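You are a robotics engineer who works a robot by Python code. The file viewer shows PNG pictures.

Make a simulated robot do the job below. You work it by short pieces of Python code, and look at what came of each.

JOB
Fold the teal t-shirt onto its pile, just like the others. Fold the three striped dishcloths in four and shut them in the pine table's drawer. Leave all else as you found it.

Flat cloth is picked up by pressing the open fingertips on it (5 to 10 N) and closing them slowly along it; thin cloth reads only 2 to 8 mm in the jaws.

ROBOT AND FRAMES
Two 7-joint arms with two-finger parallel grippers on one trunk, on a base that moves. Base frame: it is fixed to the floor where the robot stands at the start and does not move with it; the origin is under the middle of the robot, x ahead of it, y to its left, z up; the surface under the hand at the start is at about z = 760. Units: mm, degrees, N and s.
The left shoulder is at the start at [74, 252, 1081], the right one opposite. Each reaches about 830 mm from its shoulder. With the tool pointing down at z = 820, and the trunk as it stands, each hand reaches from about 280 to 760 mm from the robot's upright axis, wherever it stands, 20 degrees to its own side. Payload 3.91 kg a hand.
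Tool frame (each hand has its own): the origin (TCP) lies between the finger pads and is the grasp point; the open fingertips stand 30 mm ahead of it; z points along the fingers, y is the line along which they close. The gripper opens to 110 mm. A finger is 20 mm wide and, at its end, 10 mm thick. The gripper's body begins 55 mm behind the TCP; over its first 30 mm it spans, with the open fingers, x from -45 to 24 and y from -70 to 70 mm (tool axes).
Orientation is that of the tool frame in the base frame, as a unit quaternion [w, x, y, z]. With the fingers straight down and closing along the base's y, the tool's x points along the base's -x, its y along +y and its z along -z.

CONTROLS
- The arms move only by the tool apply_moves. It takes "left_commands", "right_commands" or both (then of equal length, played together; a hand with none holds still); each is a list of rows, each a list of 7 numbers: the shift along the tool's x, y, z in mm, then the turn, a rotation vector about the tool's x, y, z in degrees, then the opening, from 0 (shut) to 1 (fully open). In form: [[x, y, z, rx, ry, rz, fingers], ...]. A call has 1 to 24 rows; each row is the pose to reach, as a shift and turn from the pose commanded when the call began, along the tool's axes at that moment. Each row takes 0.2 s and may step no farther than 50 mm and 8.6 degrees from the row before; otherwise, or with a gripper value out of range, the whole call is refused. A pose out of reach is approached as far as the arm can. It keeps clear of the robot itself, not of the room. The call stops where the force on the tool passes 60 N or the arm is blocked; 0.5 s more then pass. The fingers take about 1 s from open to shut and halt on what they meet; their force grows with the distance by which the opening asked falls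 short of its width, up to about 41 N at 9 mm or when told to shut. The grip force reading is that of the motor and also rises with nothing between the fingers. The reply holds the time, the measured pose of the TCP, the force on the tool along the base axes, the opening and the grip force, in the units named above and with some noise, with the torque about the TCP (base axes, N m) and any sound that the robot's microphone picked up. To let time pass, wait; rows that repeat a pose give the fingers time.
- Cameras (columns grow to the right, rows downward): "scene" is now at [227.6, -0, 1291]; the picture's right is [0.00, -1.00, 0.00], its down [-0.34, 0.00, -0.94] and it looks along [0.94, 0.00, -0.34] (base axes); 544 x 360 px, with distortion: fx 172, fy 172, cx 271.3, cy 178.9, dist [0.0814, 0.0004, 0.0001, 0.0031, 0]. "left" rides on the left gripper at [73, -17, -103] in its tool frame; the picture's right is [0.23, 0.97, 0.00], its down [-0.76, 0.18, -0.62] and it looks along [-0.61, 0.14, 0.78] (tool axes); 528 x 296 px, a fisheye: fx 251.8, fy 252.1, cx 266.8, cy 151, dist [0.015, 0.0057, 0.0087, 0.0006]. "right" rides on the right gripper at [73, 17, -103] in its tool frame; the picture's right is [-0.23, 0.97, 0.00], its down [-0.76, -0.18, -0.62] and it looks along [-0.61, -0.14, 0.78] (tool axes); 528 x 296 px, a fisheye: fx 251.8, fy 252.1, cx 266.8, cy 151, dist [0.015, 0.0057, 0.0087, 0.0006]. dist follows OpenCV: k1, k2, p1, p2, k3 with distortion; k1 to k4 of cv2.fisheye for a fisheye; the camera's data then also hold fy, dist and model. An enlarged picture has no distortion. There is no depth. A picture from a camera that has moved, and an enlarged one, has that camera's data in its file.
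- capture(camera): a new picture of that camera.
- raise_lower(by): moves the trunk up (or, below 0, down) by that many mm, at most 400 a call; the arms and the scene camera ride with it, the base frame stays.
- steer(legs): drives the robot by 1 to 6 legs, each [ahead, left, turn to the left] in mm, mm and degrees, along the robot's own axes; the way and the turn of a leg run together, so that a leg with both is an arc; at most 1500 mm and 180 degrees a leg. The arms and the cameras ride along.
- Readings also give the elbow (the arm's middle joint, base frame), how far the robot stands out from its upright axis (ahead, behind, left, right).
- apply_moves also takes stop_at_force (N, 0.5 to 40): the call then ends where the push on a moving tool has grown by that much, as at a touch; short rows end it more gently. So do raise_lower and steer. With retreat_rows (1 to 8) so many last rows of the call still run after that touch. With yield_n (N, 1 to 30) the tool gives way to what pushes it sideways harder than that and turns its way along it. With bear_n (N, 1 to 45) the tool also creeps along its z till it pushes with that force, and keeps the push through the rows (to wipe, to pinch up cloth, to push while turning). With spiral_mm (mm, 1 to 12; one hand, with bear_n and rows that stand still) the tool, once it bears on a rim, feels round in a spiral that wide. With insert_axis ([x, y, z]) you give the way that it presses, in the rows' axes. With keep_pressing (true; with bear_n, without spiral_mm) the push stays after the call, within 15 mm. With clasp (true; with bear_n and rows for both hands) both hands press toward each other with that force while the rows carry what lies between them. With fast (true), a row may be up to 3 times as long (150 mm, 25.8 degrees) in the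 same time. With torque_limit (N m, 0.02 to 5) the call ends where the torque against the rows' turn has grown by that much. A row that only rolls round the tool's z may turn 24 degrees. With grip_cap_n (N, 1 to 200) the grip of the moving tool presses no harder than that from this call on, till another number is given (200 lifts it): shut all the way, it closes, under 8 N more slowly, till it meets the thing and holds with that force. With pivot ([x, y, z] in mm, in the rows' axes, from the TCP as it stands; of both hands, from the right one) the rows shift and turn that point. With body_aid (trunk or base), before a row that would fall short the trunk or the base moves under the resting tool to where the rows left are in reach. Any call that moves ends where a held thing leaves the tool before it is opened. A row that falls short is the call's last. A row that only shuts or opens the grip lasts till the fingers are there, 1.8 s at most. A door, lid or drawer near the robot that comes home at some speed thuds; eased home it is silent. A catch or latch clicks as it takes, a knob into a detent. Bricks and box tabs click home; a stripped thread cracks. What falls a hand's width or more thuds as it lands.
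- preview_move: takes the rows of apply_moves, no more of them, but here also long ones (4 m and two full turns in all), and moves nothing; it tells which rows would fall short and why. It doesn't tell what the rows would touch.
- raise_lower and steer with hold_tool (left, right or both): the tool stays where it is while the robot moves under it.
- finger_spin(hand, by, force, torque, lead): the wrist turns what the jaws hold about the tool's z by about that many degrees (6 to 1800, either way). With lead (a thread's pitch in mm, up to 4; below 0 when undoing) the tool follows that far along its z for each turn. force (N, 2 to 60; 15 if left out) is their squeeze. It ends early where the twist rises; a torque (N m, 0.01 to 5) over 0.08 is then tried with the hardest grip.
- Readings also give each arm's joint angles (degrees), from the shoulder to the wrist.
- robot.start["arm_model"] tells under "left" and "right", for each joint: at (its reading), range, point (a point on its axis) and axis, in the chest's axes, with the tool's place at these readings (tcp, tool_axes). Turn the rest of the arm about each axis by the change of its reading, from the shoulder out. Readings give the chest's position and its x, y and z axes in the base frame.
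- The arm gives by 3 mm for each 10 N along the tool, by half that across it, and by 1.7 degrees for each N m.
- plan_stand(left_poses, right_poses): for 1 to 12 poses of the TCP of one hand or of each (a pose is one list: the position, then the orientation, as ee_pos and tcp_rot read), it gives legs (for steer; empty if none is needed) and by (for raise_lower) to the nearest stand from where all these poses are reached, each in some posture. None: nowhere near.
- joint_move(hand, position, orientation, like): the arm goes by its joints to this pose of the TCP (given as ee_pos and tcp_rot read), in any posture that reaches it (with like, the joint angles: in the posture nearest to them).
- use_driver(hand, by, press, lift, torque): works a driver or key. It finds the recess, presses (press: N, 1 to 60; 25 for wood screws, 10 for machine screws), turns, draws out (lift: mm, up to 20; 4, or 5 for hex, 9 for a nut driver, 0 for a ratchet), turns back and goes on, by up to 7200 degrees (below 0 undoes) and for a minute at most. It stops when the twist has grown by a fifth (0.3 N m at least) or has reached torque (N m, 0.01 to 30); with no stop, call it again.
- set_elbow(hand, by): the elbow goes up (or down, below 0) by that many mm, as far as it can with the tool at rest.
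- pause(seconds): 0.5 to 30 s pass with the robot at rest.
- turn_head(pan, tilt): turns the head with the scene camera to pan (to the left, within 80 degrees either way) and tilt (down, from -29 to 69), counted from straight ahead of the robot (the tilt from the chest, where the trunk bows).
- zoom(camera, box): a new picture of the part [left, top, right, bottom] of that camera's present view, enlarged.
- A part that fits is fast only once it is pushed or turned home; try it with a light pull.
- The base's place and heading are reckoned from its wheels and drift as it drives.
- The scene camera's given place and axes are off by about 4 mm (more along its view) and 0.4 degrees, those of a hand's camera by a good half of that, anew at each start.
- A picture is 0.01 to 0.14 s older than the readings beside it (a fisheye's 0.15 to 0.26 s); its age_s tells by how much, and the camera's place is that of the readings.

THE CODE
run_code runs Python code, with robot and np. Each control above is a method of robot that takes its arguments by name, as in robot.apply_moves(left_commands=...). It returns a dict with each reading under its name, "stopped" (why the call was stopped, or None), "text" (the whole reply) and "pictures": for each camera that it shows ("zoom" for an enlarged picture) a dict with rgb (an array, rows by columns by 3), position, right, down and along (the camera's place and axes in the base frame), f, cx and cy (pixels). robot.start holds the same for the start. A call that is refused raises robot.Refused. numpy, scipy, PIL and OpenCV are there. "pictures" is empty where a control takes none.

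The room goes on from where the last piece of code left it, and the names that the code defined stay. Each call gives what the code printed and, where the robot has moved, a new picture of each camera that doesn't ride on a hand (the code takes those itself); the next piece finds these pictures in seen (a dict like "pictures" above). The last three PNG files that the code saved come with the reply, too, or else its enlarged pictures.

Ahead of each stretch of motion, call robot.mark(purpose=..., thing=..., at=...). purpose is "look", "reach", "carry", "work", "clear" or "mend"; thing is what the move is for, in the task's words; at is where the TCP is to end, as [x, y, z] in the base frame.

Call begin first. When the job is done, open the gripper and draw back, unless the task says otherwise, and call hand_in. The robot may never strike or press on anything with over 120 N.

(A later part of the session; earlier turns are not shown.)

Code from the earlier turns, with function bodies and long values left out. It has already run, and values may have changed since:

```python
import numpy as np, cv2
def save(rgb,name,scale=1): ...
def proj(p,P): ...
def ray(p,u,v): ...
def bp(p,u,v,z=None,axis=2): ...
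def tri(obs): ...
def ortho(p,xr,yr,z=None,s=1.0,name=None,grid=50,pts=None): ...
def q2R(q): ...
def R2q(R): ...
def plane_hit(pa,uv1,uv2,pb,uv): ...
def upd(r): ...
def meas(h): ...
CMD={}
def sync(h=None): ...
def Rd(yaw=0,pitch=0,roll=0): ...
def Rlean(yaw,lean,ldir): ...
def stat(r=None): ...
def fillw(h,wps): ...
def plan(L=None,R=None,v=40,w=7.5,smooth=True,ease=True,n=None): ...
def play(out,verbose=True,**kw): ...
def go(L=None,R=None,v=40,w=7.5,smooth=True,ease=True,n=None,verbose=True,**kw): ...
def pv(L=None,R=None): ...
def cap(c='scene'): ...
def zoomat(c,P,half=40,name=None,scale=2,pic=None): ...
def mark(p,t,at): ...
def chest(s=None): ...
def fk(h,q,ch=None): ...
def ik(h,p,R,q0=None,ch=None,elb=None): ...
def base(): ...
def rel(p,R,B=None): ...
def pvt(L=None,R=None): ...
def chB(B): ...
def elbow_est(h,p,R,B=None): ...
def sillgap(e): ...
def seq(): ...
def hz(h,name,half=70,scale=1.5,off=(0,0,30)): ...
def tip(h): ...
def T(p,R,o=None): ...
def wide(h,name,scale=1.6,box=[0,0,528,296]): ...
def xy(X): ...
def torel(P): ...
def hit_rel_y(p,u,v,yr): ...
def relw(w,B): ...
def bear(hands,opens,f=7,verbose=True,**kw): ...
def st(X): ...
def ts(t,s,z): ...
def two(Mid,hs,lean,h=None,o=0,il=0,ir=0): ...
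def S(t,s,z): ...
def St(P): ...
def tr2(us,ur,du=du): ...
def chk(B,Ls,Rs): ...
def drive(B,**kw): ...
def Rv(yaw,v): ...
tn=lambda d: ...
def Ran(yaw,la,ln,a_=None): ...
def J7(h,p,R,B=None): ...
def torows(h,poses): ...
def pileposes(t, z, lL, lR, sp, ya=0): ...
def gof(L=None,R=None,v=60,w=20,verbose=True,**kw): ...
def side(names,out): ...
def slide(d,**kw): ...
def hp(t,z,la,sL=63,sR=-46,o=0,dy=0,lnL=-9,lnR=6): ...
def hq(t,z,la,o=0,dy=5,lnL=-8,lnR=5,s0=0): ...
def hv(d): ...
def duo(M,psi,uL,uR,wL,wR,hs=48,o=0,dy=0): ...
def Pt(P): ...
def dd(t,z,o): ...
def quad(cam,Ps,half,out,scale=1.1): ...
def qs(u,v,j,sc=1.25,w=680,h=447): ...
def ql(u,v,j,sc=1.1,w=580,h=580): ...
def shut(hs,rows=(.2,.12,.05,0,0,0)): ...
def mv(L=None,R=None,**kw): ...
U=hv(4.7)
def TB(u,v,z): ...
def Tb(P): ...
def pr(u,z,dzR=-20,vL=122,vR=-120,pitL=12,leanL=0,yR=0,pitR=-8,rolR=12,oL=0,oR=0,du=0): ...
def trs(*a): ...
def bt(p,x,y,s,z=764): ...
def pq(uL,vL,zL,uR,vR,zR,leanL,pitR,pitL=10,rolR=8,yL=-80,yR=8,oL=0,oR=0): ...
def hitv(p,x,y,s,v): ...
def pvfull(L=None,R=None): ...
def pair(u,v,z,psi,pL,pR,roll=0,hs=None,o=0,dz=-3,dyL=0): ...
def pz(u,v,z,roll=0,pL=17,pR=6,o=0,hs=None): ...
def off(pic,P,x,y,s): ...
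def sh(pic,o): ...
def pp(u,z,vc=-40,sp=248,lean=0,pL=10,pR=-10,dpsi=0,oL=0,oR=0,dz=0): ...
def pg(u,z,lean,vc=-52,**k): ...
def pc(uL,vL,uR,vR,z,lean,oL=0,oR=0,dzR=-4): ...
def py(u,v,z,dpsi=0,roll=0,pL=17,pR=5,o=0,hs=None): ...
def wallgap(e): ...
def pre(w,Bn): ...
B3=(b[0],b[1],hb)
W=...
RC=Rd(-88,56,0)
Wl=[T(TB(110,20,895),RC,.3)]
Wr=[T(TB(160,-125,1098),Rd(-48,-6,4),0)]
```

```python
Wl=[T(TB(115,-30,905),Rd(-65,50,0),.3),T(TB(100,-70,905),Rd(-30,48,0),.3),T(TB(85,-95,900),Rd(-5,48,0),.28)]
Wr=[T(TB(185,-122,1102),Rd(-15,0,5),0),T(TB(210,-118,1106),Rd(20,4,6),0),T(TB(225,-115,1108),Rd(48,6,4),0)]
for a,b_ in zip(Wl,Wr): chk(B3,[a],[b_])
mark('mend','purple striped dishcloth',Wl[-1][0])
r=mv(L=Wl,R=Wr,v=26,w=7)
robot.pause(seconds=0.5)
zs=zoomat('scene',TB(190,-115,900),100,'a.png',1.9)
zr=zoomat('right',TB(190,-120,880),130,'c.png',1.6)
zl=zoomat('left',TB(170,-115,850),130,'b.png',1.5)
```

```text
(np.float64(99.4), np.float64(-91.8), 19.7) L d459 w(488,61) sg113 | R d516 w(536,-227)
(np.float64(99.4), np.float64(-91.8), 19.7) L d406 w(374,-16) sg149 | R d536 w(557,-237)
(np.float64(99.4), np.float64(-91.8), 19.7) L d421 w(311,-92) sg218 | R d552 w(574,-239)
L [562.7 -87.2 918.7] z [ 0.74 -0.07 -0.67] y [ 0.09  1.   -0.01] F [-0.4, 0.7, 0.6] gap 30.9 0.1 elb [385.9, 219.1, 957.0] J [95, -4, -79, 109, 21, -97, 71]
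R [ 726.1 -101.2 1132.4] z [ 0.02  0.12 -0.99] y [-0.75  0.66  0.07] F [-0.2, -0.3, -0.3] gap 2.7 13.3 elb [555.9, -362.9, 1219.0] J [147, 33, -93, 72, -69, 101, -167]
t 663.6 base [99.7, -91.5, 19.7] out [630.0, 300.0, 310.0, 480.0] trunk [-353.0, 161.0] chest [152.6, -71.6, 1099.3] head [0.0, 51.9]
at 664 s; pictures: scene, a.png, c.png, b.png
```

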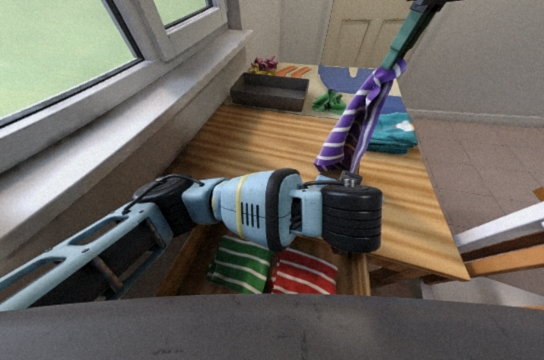

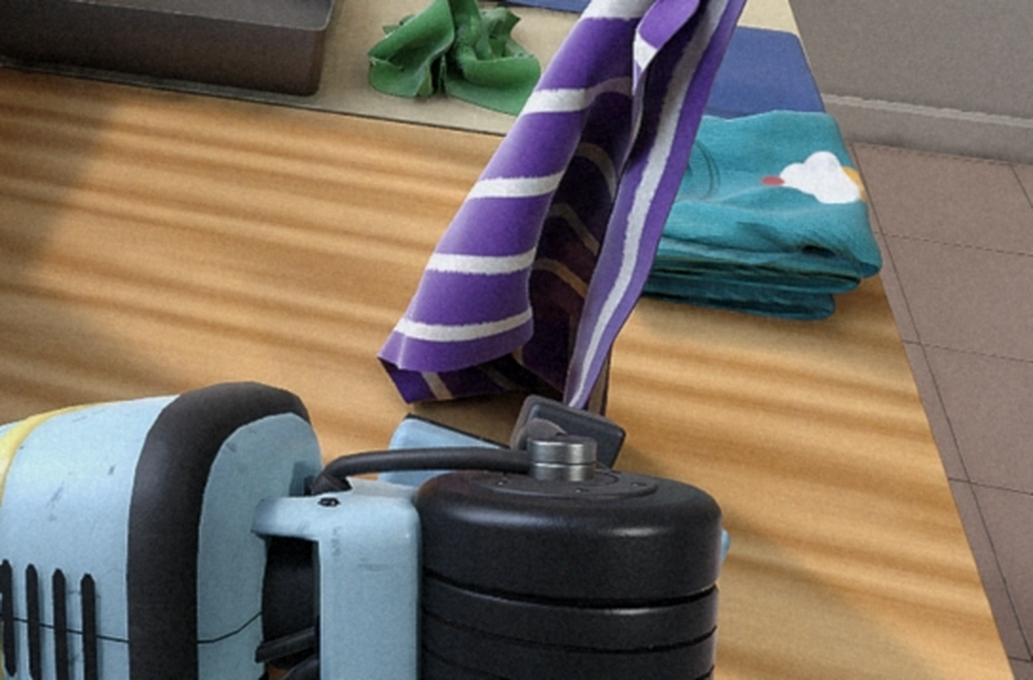

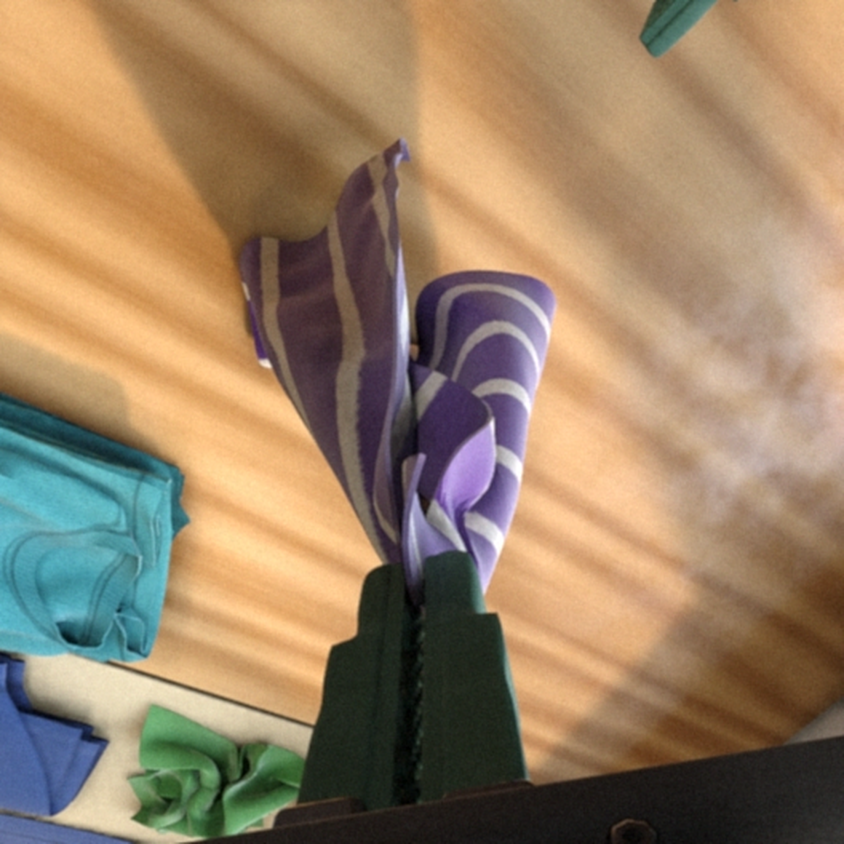

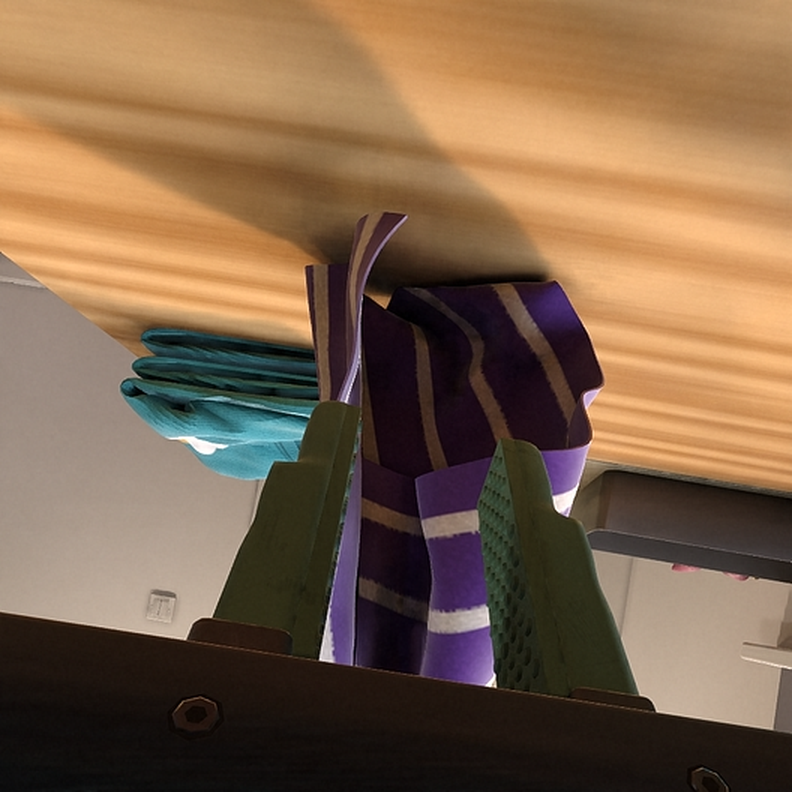

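```python
p,R=meas('L');hw=30.9/2
oR=off(zr,p+R.apply([0,-hw-5,30]),648,48,1.6);print(oR)
zr_=sh(zr,oR);zs_=sh(zs,np.array([0,6.3,0]))
# long edge: scene line vs rays of the left camera
for x,y in [(356,400),(352,480),(352,560),(350,650)]:
    P=plane_hit(zs_,(588/1.9,405/1.9),(655/1.9,255/1.9),zl,(x/1.5,y/1.5));print('edge',Tb(P).round(),(np.array(proj(zr_,P))*1.6).round(),(np.array(proj(zs_,P))*1.9).round())
t=trs((zl,407,216,1.5),(zr_,410,158,1.6));print('long corner',Tb(t[0]),t[1])
t=trs((zl,416,478,1.5),(zs_,531,338,1.9));print('cone inner',Tb(t[0]),t[1])
t=trs((zl,362,508,1.5),(zs_,585,292,1.9));print('stripe7 inside',Tb(t[0]),t[1])
t=trs((zl,360,588,1.5),(zs_,597,248,1.9));print('stripe6 inside',Tb(t[0]),t[1])
z6=zoomat('left',TB(200,-135,860),70,'a.png',1.7);z7=zoomat('scene',TB(200,-135,880),50,'b.png',1.9)
```

```text
[-11.8807257  -34.80072908  -6.25778328]
edge [ 108. -120.  883.] [585. 122.] [554. 481.]
edge [  99. -115.  908.] [628. 105.] [561. 465.]
edge [  85. -109.  929.] [690.  69.] [564. 458.]
edge [  74. -104.  949.] [751.  38.] [569. 447.]
long corner [ 160.1 -145.3  789.7] [21.4, 21.4]
cone inner [ 207.2 -106.4  884.4] [0.4, 0.4]
stripe7 inside [ 238.3 -131.9  898. ] [0.0, 0.0]
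stripe6 inside [ 227.6 -124.2  936.9] [0.1, 0.1]
at 664 s; pictures: a.png, b.png
```

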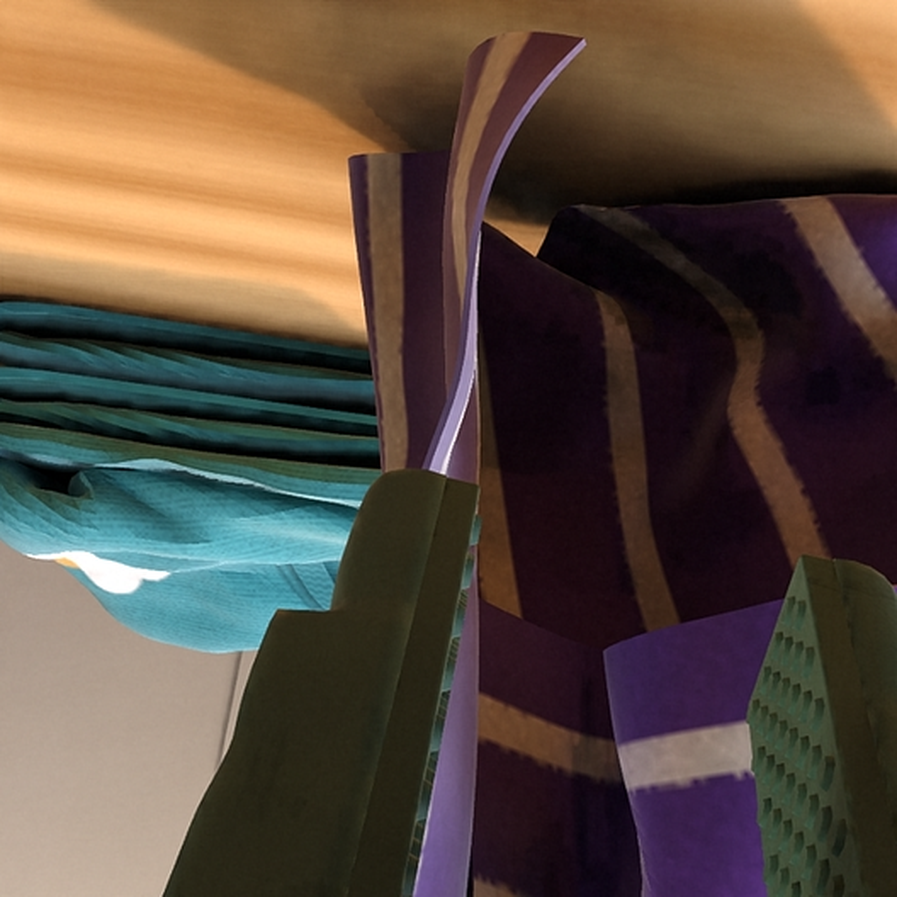

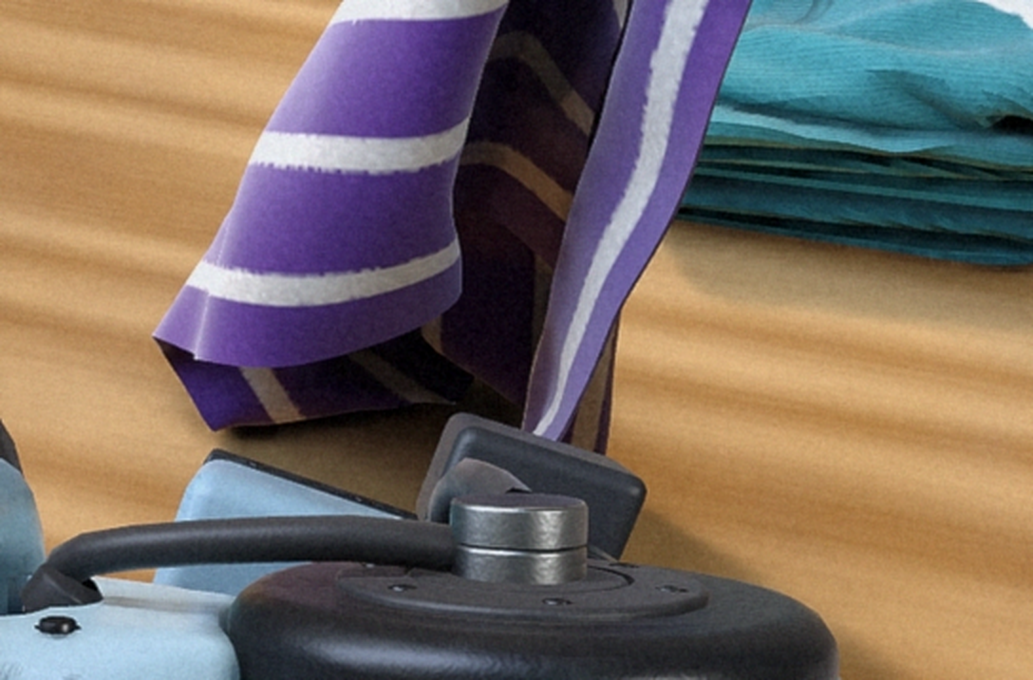

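```python
zr_=sh(zr,np.array([2,7,1.]))
t=trs((zl,407,216,1.5),(zr_,410,158,1.6));print('long corner',Tb(t[0]),t[1])
for x,y in [(402,200),(402,260),(398,330),(392,400)]:
    P=plane_hit(zs_,(600/1.9,370/1.9),(690/1.9,175/1.9),zr_,(x/1.6,y/1.6));print('edge',Tb(P).round(),(np.array(proj(zl,P))*1.5).round(),(np.array(proj(zs_,P))*1.9).round())
for x,y in [(412,362),(447,377),(492,420)]:
    print([ (z,bt(zr_,x,y,1.6,z)[:2].tolist(),(np.array(proj(zs_,TB(*bt(zr_,x,y,1.6,z))))*1.9).round().tolist()) for z in (960,1000,1040)])
```

```text
long corner [ 172.9 -125.3  786.6] [0.5, 0.5]
edge [ 180. -136.  950.] [310. 614.] [635. 293.]
edge [ 188. -135. 1007.] [290. 755.] [686. 184.]
edge [ 196. -135. 1052.] [274. 860.] [734.  80.]
edge [ 202. -135. 1084.] [264. 933.] [774.  -6.]
[(960, [221.0, -110.0], [586.0, 216.0]), (1000, [212.0, -118.0], [636.0, 161.0]), (1040, [203.0, -126.0], [696.0, 95.0])]
[(960, [219.0, -95.0], [556.0, 213.0]), (1000, [210.0, -105.0], [607.0, 159.0]), (1040, [202.0, -116.0], [671.0, 93.0])]
[(960, [224.0, -70.0], [506.0, 200.0]), (1000, [215.0, -84.0], [561.0, 146.0]), (1040, [205.0, -98.0], [627.0, 83.0])]
at 664 s; pictures: none, as the robot has not moved
```

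```python
RQ=Rd(-2,48,0)
Wl=[T(TB(150,-106,872),RQ,.08),T(TB(194,-113,848),RQ,.04),T(TB(198,-140,848),RQ,.15),T(TB(198,-168,850),RQ,.3)]
for a in Wl: chk(B3,[a],[])
mark('mend','purple striped dishcloth',Wl[-1][0])
r=mv(L=Wl,v=16)
zs=zoomat('scene',TB(210,-135,900),90,'a.png',1.9)
zr=zoomat('right',TB(200,-140,880),130,'c.png',1.6)
zl=zoomat('left',TB(215,-150,860),130,'b.png',1.5)
```

```text
(np.float64(99.4), np.float64(-91.8), 19.7) L d486 w(367,-127) sg234
(np.float64(99.4), np.float64(-91.8), 19.7) L d529 w(408,-145) sg248
(np.float64(99.4), np.float64(-91.8), 19.7) L d548 w(405,-172) sg276
(np.float64(99.4), np.float64(-91.8), 19.7) L d565 w(398,-199) sg305
NOT RUN: left: row 4 (row 4: the arm would meet the robot's body; short by 22.0 mm and 0.0 degrees
Traceback (most recent call last):
  File "code283", line 6, in <module>
    r=mv(L=Wl,v=16)
  File "code165", line 3, in mv
    if 'every' not in t: print('NOT RUN:',t);raise RuntimeError('preview')
                                             ^^^^^^^^^^^^^^^^^^^^^^^^^^^^^
RuntimeError: preview
at 664 s; pictures: scene
```

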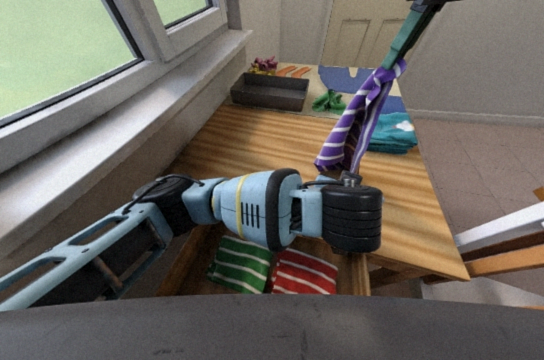

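```python
RQ=Rd(-6,48,0);tR=Tb(tip('R'));RR=CMD['R'][1]
Wl=[T(TB(150,-104,872),RQ,.08),T(TB(194,-113,848),RQ,.04),T(TB(198,-122,848),RQ,.15),T(TB(198,-128,850),RQ,.3)]
Wr=[T(TB(*tR),RR,0),T(TB(*tR),RR,0),T(TB(*(tR+[0,22,0])),RR,0),T(TB(*(tR+[0,45,2])),RR,0)]
mark('mend','purple striped dishcloth',Wl[-1][0])
r=mv(L=Wl[:2],v=16,verbose=False)
r=mv(L=Wl[2:],R=Wr[2:],v=12)
zs=zoomat('scene',TB(210,-95,900),90,'a.png',1.9)
zr=zoomat('right',TB(200,-100,880),130,'c.png',1.6)
zl=zoomat('left',TB(215,-115,860),130,'b.png',1.5)
```

```text
L [ 678.5 -110.2  868.4] z [ 0.74 -0.08 -0.67] y [ 0.11  0.99 -0.  ] F [-0.5, 0.3, 0.6] gap 33.3 0.1 elb [393.2, 175.2, 964.0] J [96, -12, -80, 78, 21, -74, 63]
R [ 722.4  -55.7 1135. ] z [ 0.02  0.12 -0.99] y [-0.75  0.66  0.07] F [0.2, -0.3, -0.3] gap 2.7 13.4 elb [560.0, -322.9, 1223.0] J [146, 26, -92, 67, -69, 100, -165]
t 668.2 base [99.7, -91.6, 19.7] out [640.0, 300.0, 320.0, 440.0] trunk [-353.0, 161.0] chest [152.6, -71.5, 1099.1] head [0.0, 51.9]
at 671 s; pictures: scene, a.png, c.png, b.png
```

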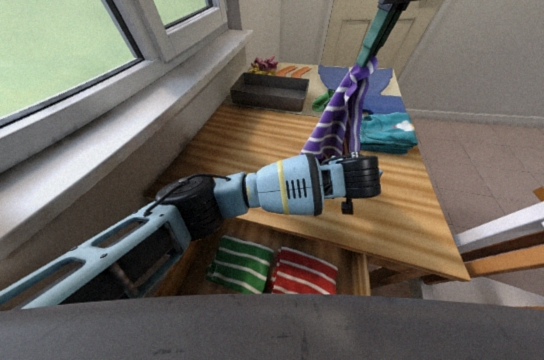

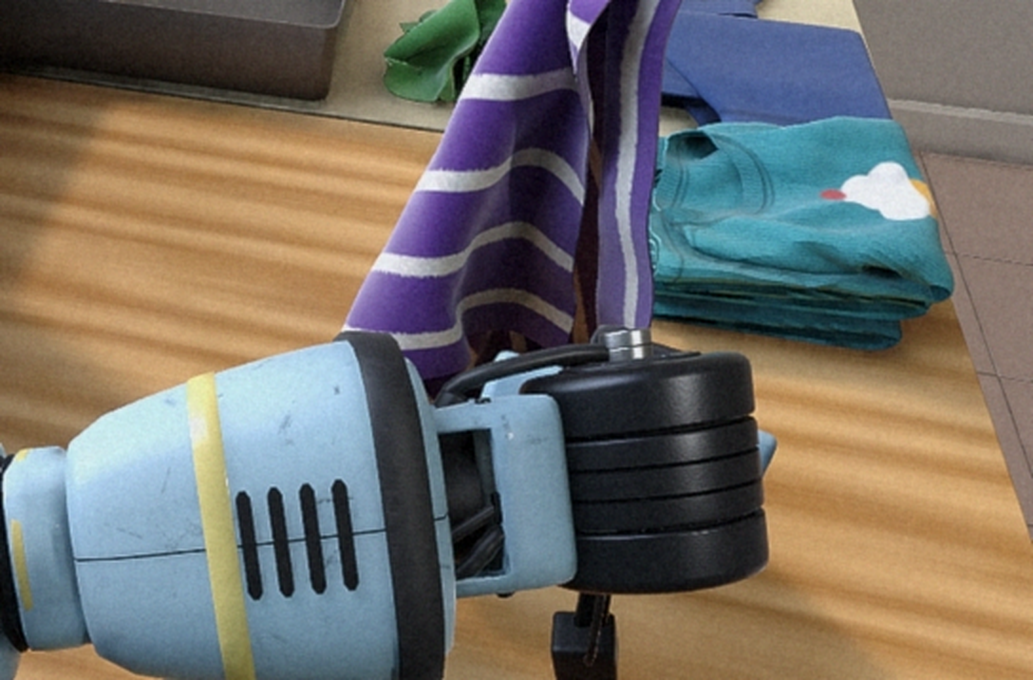

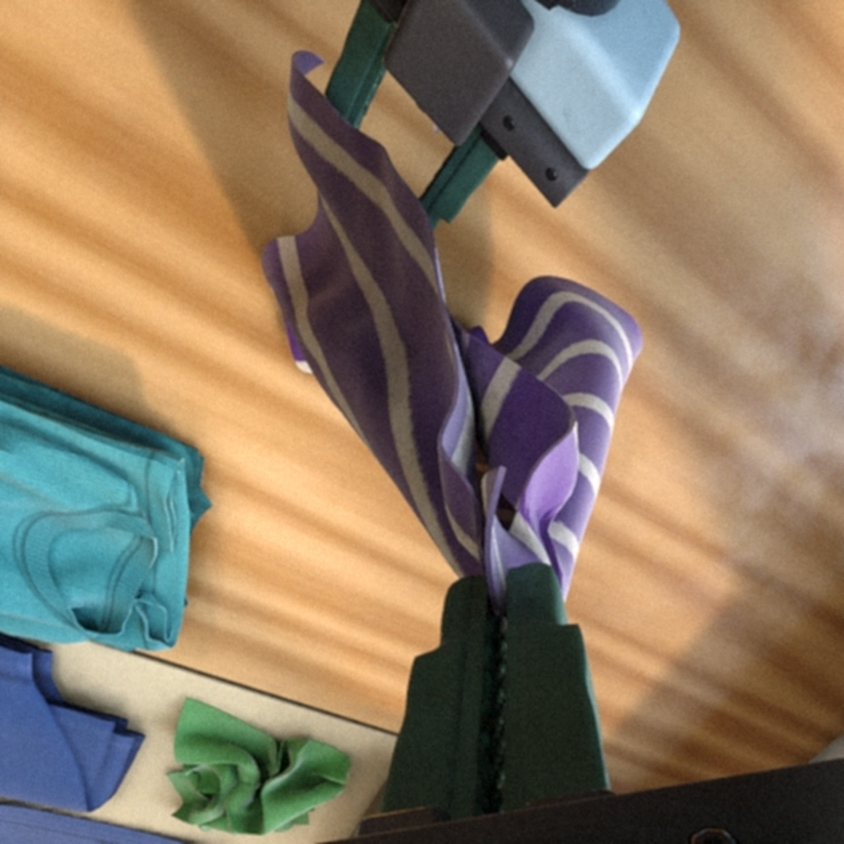

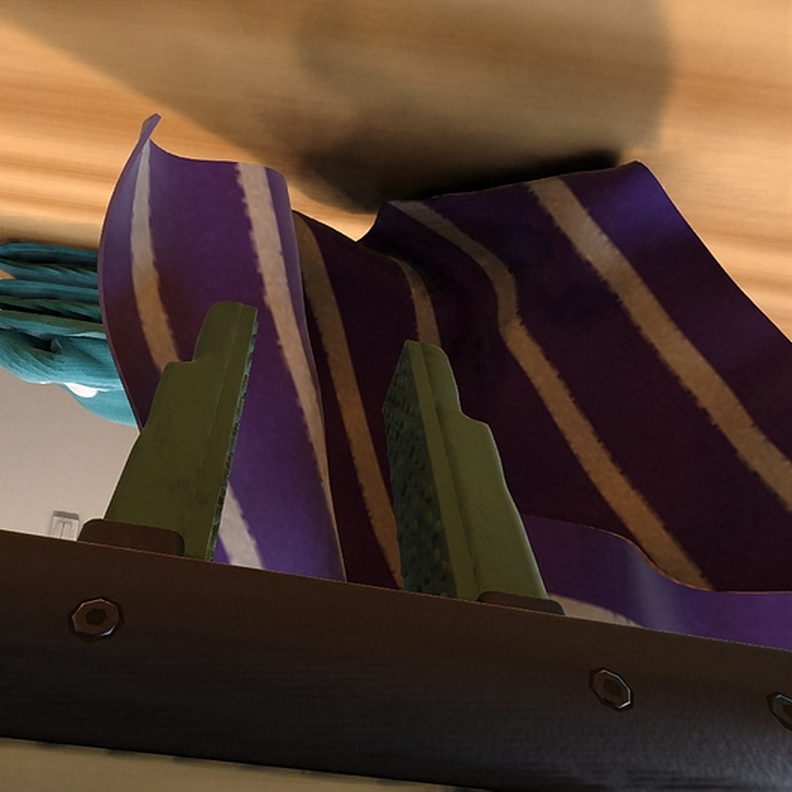

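```python
zl=wide('L','zl.png',1.6)
zr=wide('R','zr.png',1.6)
zs=zoomat('scene',TB(215,-100,900),half=70,name='zs.png',scale=1.9)
stat()
print(Tb(tip('L')),Tb(tip('R')))
for k,z in (('zl',zl),('zr',zr),('zs',zs)): print(k,z['rgb'].shape,np.round(Tb(np.array(z['position']))),z['f'])
```

```text
L [ 678.5 -110.2  868.4] z [ 0.74 -0.08 -0.67] y [ 0.11  0.99 -0.  ] F [-0.5, 0.3, 0.6] gap 33.3 0.1 elb [393.2, 175.2, 964.0] J [96, -12, -80, 78, 21, -74, 63]
R [ 722.4  -55.7 1135. ] z [ 0.02  0.12 -0.99] y [-0.75  0.66  0.07] F [0.2, -0.3, -0.3] gap 2.7 13.4 elb [560.0, -322.9, 1223.0] J [146, 26, -92, 67, -69, 100, -165]
t 668.2 base [99.7, -91.6, 19.7] out [640.0, 300.0, 320.0, 440.0] trunk [-353.0, 161.0] chest [152.6, -71.5, 1099.1] head [0.0, 51.9]
[ 198. -128.  850.] [ 225.  -70. 1110.]
zl (528, 528, 3) [  52. -118.  883.] 123.1
zr (528, 528, 3) [ 160. -125. 1231.] 123.1
zs (358, 544, 3) [-197.   -4. 1251.] 677.2
at 671 s; pictures: zl.png, zr.png, zs.png
```

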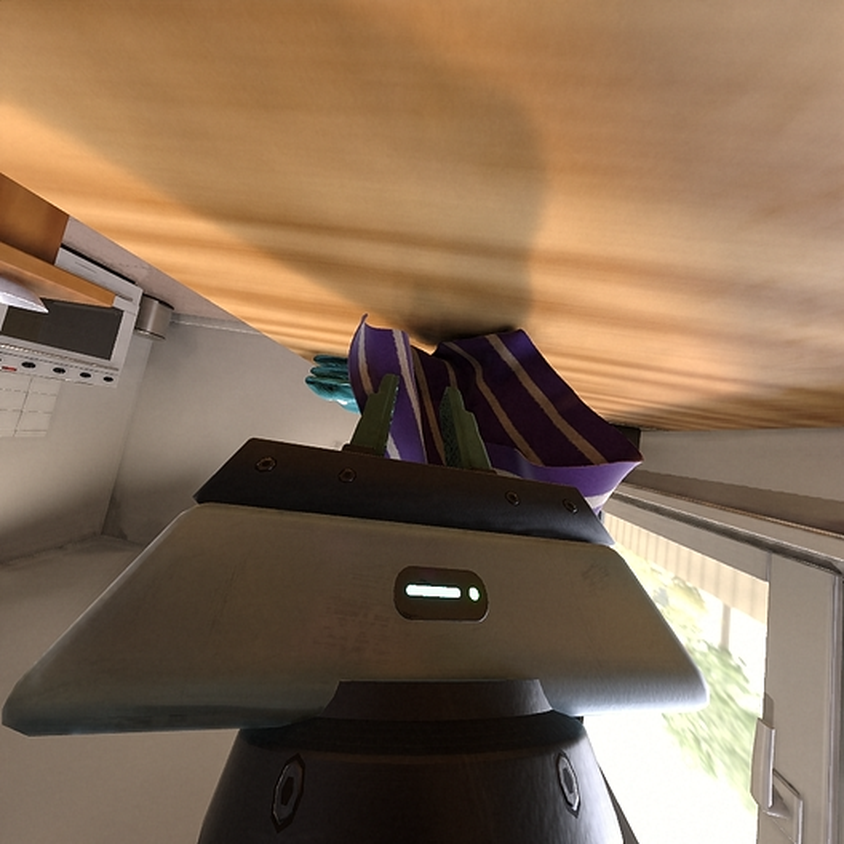

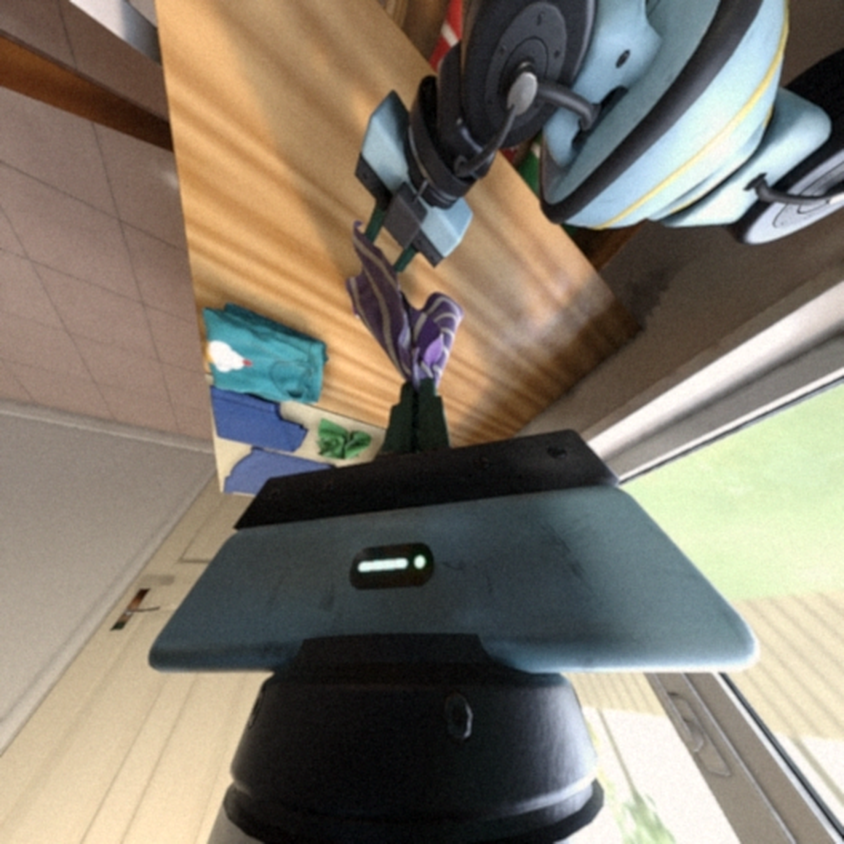

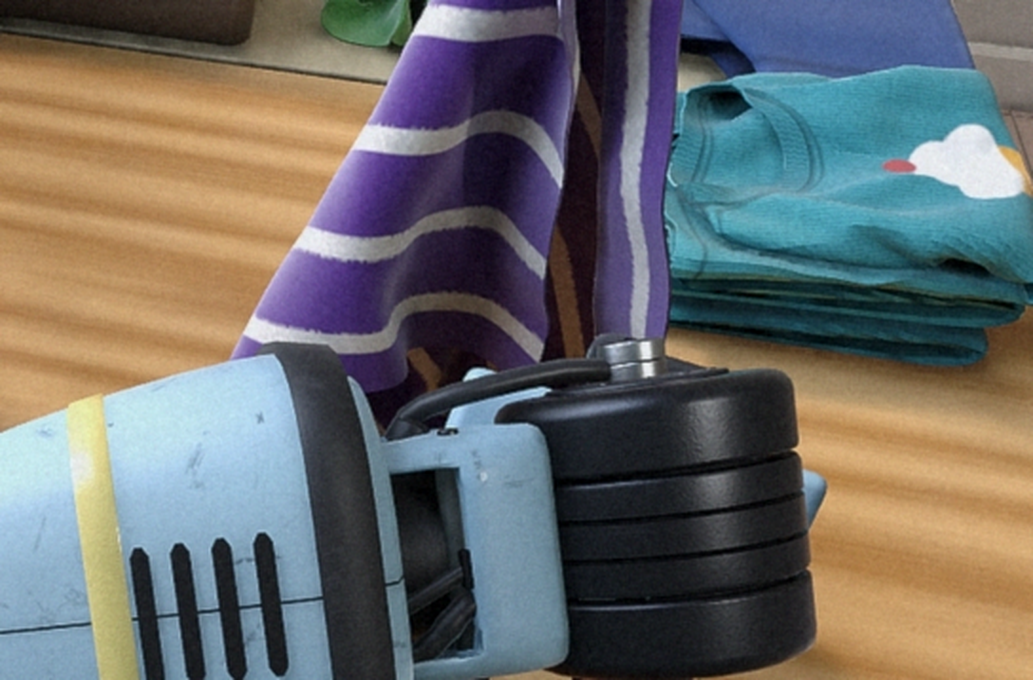

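```python
zl2=zoomat('left',TB(225,-100,870),half=70,name='zl2.png',scale=1.6)
zr2=zoomat('right',TB(225,-95,880),half=45,name='zr2.png',scale=1.6)
S=sh(zs,[0,6,0])
for v in (-70,-80,-90,-100,-110):
    print(v,np.round(hitv(S,540,365,1.9,v)),np.round(hitv(zl,487,470,1.6,v)))
for u in (180,200,220,240,260,280):
    o=np.array(S['position'],float);d=ray(S,540/1.9,365/1.9);d=d[1] if isinstance(d,tuple) else d
    t=(u-Tb(o)[0])/np.dot(d,U);print(u,np.round(Tb(o+t*d)))
```

```text
-70 [ 94. -70. 996.] [204. -70. 900.]
-80 [134. -80. 960.] [172. -80. 897.]
-90 [175. -90. 925.] [140. -90. 893.]
-100 [ 215. -100.  889.] [ 108. -100.  890.]
-110 [ 256. -110.  854.] [  76. -110.  886.]
180 [180. -91. 920.]
200 [200. -96. 903.]
220 [ 220. -101.  885.]
240 [ 240. -106.  868.]
260 [ 260. -111.  850.]
280 [ 280. -116.  832.]
at 671 s; pictures: zl2.png, zr2.png
```

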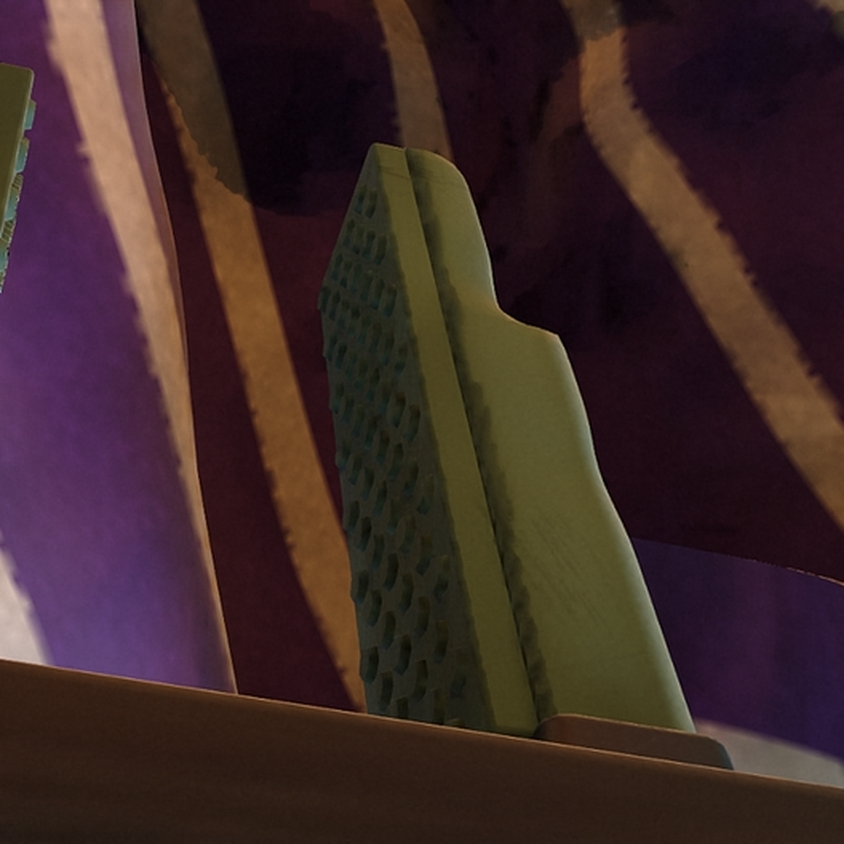

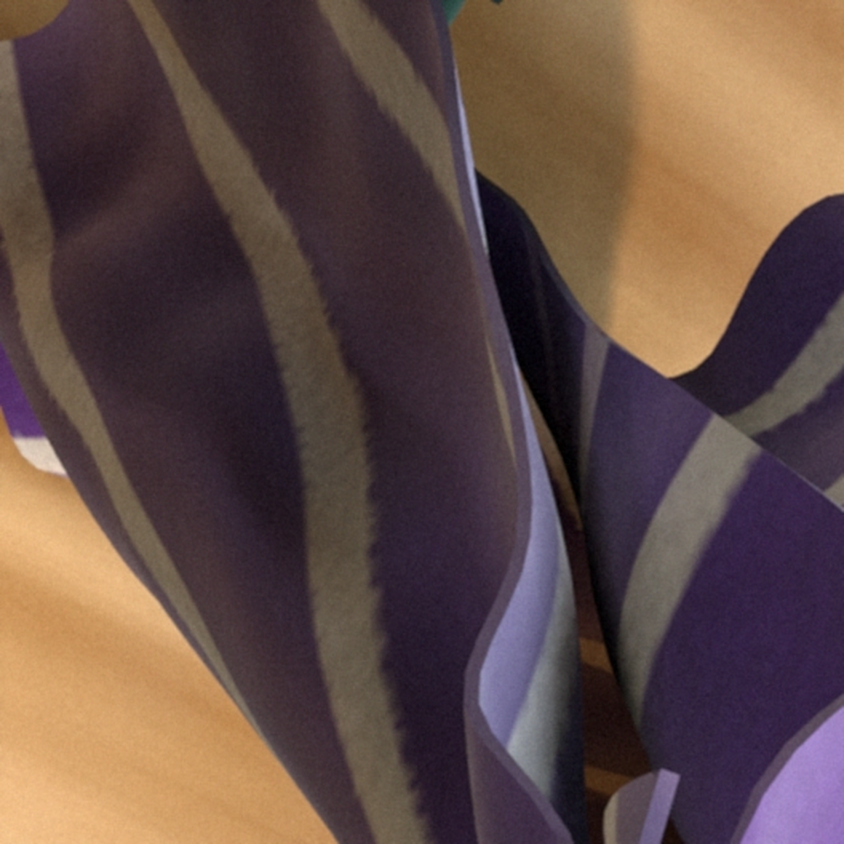

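```python
for px in ((380,500),(450,510),(520,520),(600,535)):
    for sp_ in ((540,365),(538,385)):
        r=trs((S,sp_[0],sp_[1],1.9),(zl2,px[0],px[1],1.6))
        print(px,sp_,np.round(Tb(r[0])) if isinstance(r,tuple) else np.round(Tb(r)), r[1] if isinstance(r,tuple) else '')
Rr=sh(zr2,[2,7,1])
for px in ((478,172),):
    for z in (860,870,880,890,900): print(z,bt(Rr,px[0],px[1],1.6,z))
    r=trs((S,540,368,1.9),(Rr,px[0],px[1],1.6));print(np.round(Tb(r[0])),r[1])
    r=trs((zl2,450,510,1.6),(Rr,px[0],px[1],1.6));print(np.round(Tb(r[0])),r[1])
```

```text
(380, 500) (540, 365) [ 225. -102.  880.] [0.8, 0.8]
(380, 500) (538, 385) [ 213. -102.  880.] [0.0, 0.0]
(450, 510) (540, 365) [221. -97. 882.] [4.8, 4.8]
(450, 510) (538, 385) [210. -98. 882.] [3.7, 3.7]
(520, 520) (540, 365) [216. -93. 884.] [8.5, 8.5]
(520, 520) (538, 385) [205. -94. 883.] [7.2, 7.2]
(600, 535) (540, 365) [209. -89. 886.] [12.3, 12.3]
(600, 535) (538, 385) [199. -90. 886.] [10.8, 10.8]
860 [217. -87. 860.]
870 [215. -88. 870.]
880 [214. -89. 880.]
890 [212. -90. 890.]
900 [211. -91. 900.]
[210. -94. 894.] [4.6, 4.6]
[214. -91. 880.] [2.4, 2.4]
at 671 s; pictures: none, as the robot has not moved
```

```python
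for px in ((478,172),(520,210),(600,335),(680,385),(760,445),(844,510)):
    print(px,[tuple(bt(Rr,px[0],px[1],1.6,z)) for z in (875,895,930)])
zr3=zoomat('right',TB(225,-60,900),half=75,name='zr3.png',scale=1.6)
zs3=zoomat('scene',TB(215,-80,1000),half=60,name='zs3.png',scale=1.9)
zl3=zoomat('left',TB(215,-60,860),half=130,name='zl3.png',scale=1.6)
```

```text
(478, 172) [(np.float64(214.0), np.float64(-89.0), np.float64(875.0)), (np.float64(212.0), np.float64(-90.0), np.float64(895.0)), (np.float64(206.0), np.float64(-93.0), np.float64(930.0))]
(520, 210) [(np.float64(216.0), np.float64(-81.0), np.float64(875.0)), (np.float64(213.0), np.float64(-83.0), np.float64(895.0)), (np.float64(207.0), np.float64(-87.0), np.float64(930.0))]
(600, 335) [(np.float64(224.0), np.float64(-63.0), np.float64(875.0)), (np.float64(221.0), np.float64(-66.0), np.float64(895.0)), (np.float64(215.0), np.float64(-71.0), np.float64(930.0))]
(680, 385) [(np.float64(224.0), np.float64(-48.0), np.float64(875.0)), (np.float64(220.0), np.float64(-52.0), np.float64(895.0)), (np.float64(214.0), np.float64(-59.0), np.float64(930.0))]
(760, 445) [(np.float64(225.0), np.float64(-33.0), np.float64(875.0)), (np.float64(222.0), np.float64(-38.0), np.float64(895.0)), (np.float64(215.0), np.float64(-46.0), np.float64(930.0))]
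(844, 510) [(np.float64(227.0), np.float64(-16.0), np.float64(875.0)), (np.float64(223.0), np.float64(-21.0), np.float64(895.0)), (np.float64(217.0), np.float64(-31.0), np.float64(930.0))]
at 671 s; pictures: zr3.png, zs3.png, zl3.png
```

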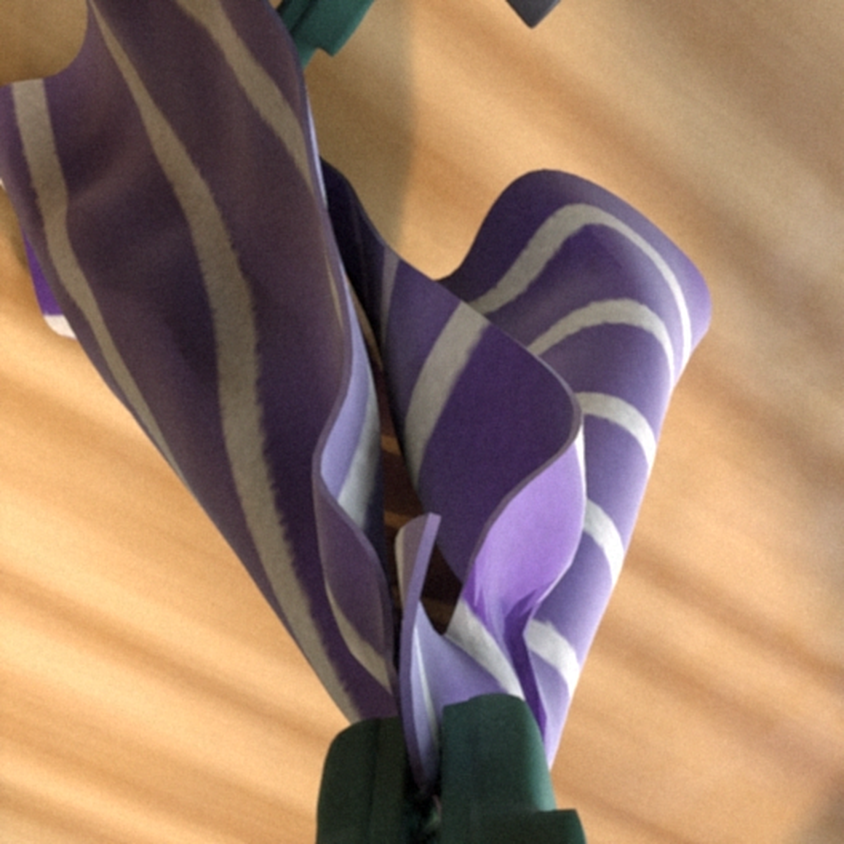

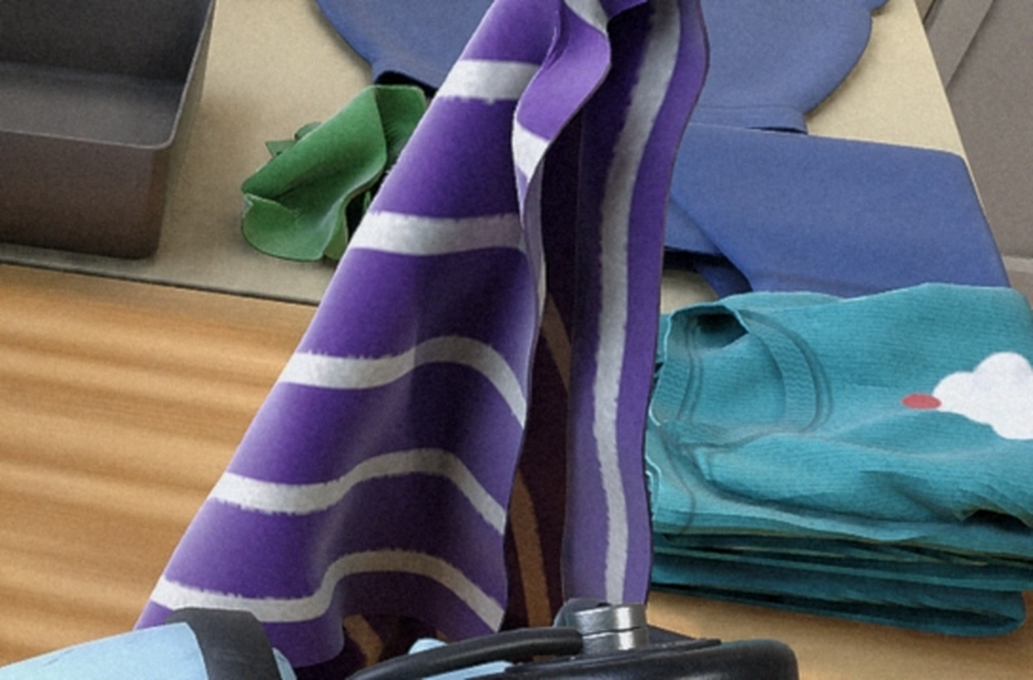

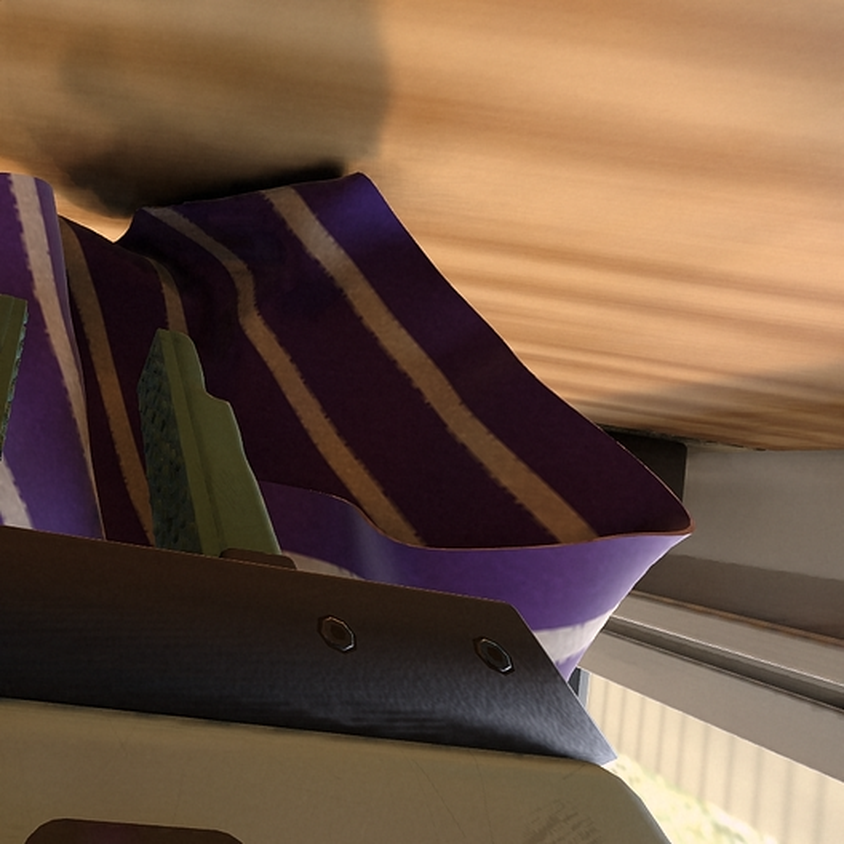

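```python
R3=sh(zr3,[2,7,1]);S3=sh(zs3,[0,6,0])
def tt(*a):
    r=trs(*a);print(np.round(Tb(r[0])),r[1])
tt((R3,550,170,1.6),(zl3,430,548,1.6))
tt((R3,710,310,1.6),(zl3,692,528,1.6))
tt((R3,440,280,1.6),(zl3,350,503,1.6))
for px in ((380,500),(450,510),(520,520)): tt((S,537,405,1.9),(zl2,px[0],px[1],1.6))
tt((S3,525,420,1.9),(R3,325,160,1.6));tt((S3,543,290,1.9),(R3,395,255,1.6));tt((S3,545,145,1.9),(R3,480,315,1.6))
for yaw in (0,8,16,24):
    for pit in (60,72):
        w=T(TB(218,-96,892),Rd(yaw,pit,0),.55)
        print(yaw,pit,pvt(L=[w]))
```

```text
[186. -39. 889.] [1.7, 1.7]
[191.  22. 873.] [3.6, 3.6]
[221. -47. 881.] [4.1, 4.1]
[ 202. -102.  880.] [0.6, 0.6]
[199. -99. 882.] [2.8, 2.8]
[195. -95. 883.] [6.1, 6.1]
[202. -88. 980.] [8.8, 8.8]
[ 201.  -78. 1020.] [7.3, 7.3]
[ 196.  -68. 1059.] [10.3, 10.3]
0 60 every row is in reach
0 72 every row is in reach
8 60 every row is in reach
8 72 every row is in reach
16 60 left: row 1 (row 1: the arm would meet the robot's body; short by 4.0 mm and 2.0 degrees
16 72 every row is in reach
24 60 left: row 1 (row 1: the arm would meet the robot's body; short by 22.0 mm and 15.0 degrees
24 72 left: row 1 (row 1: the arm would meet the robot's body; short by 16.0 mm and 16.0 degrees
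at 671 s; pictures: scene
```

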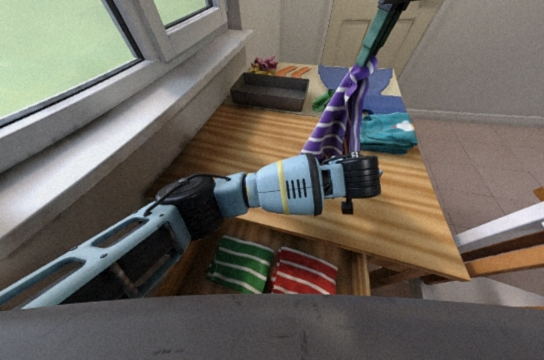

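```python
mark('reach','purple striped dishcloth, second corner',TB(218,-97,888))
r=mv(L=[T(TB(198,-116,860),Rd(0,56,0),.5),T(TB(200,-104,888),Rd(7,67,0),.55)],v=14,w=5)
robot.pause(seconds=0.5)
zl=hz('L','zl.png',half=55,scale=1.6)
zr=zoomat('right',TB(205,-100,880),half=70,name='zr.png',scale=1.6)
```

```text
L [673.5 -90.8 899. ] z [ 0.91  0.11 -0.39] y [-0.12  0.99  0.  ] F [-0.2, 0.9, 0.4] gap 61.2 0.1 elb [389.1, 176.1, 955.0] J [95, -12, -86, 83, -1, -83, 81]
R [ 722.3  -55.9 1134.9] z [ 0.02  0.12 -0.99] y [-0.75  0.66  0.07] F [-0.1, -0.6, -0.2] gap 2.7 13.3 elb [560.0, -322.9, 1223.0] J [146, 26, -92, 67, -69, 100, -165]
t 672.6 base [99.7, -91.5, 19.7] out [640.0, 310.0, 320.0, 450.0] trunk [-353.0, 161.0] chest [152.6, -71.5, 1099.1] head [0.0, 51.9]
at 674 s; pictures: scene, zl.png, zr.png
```

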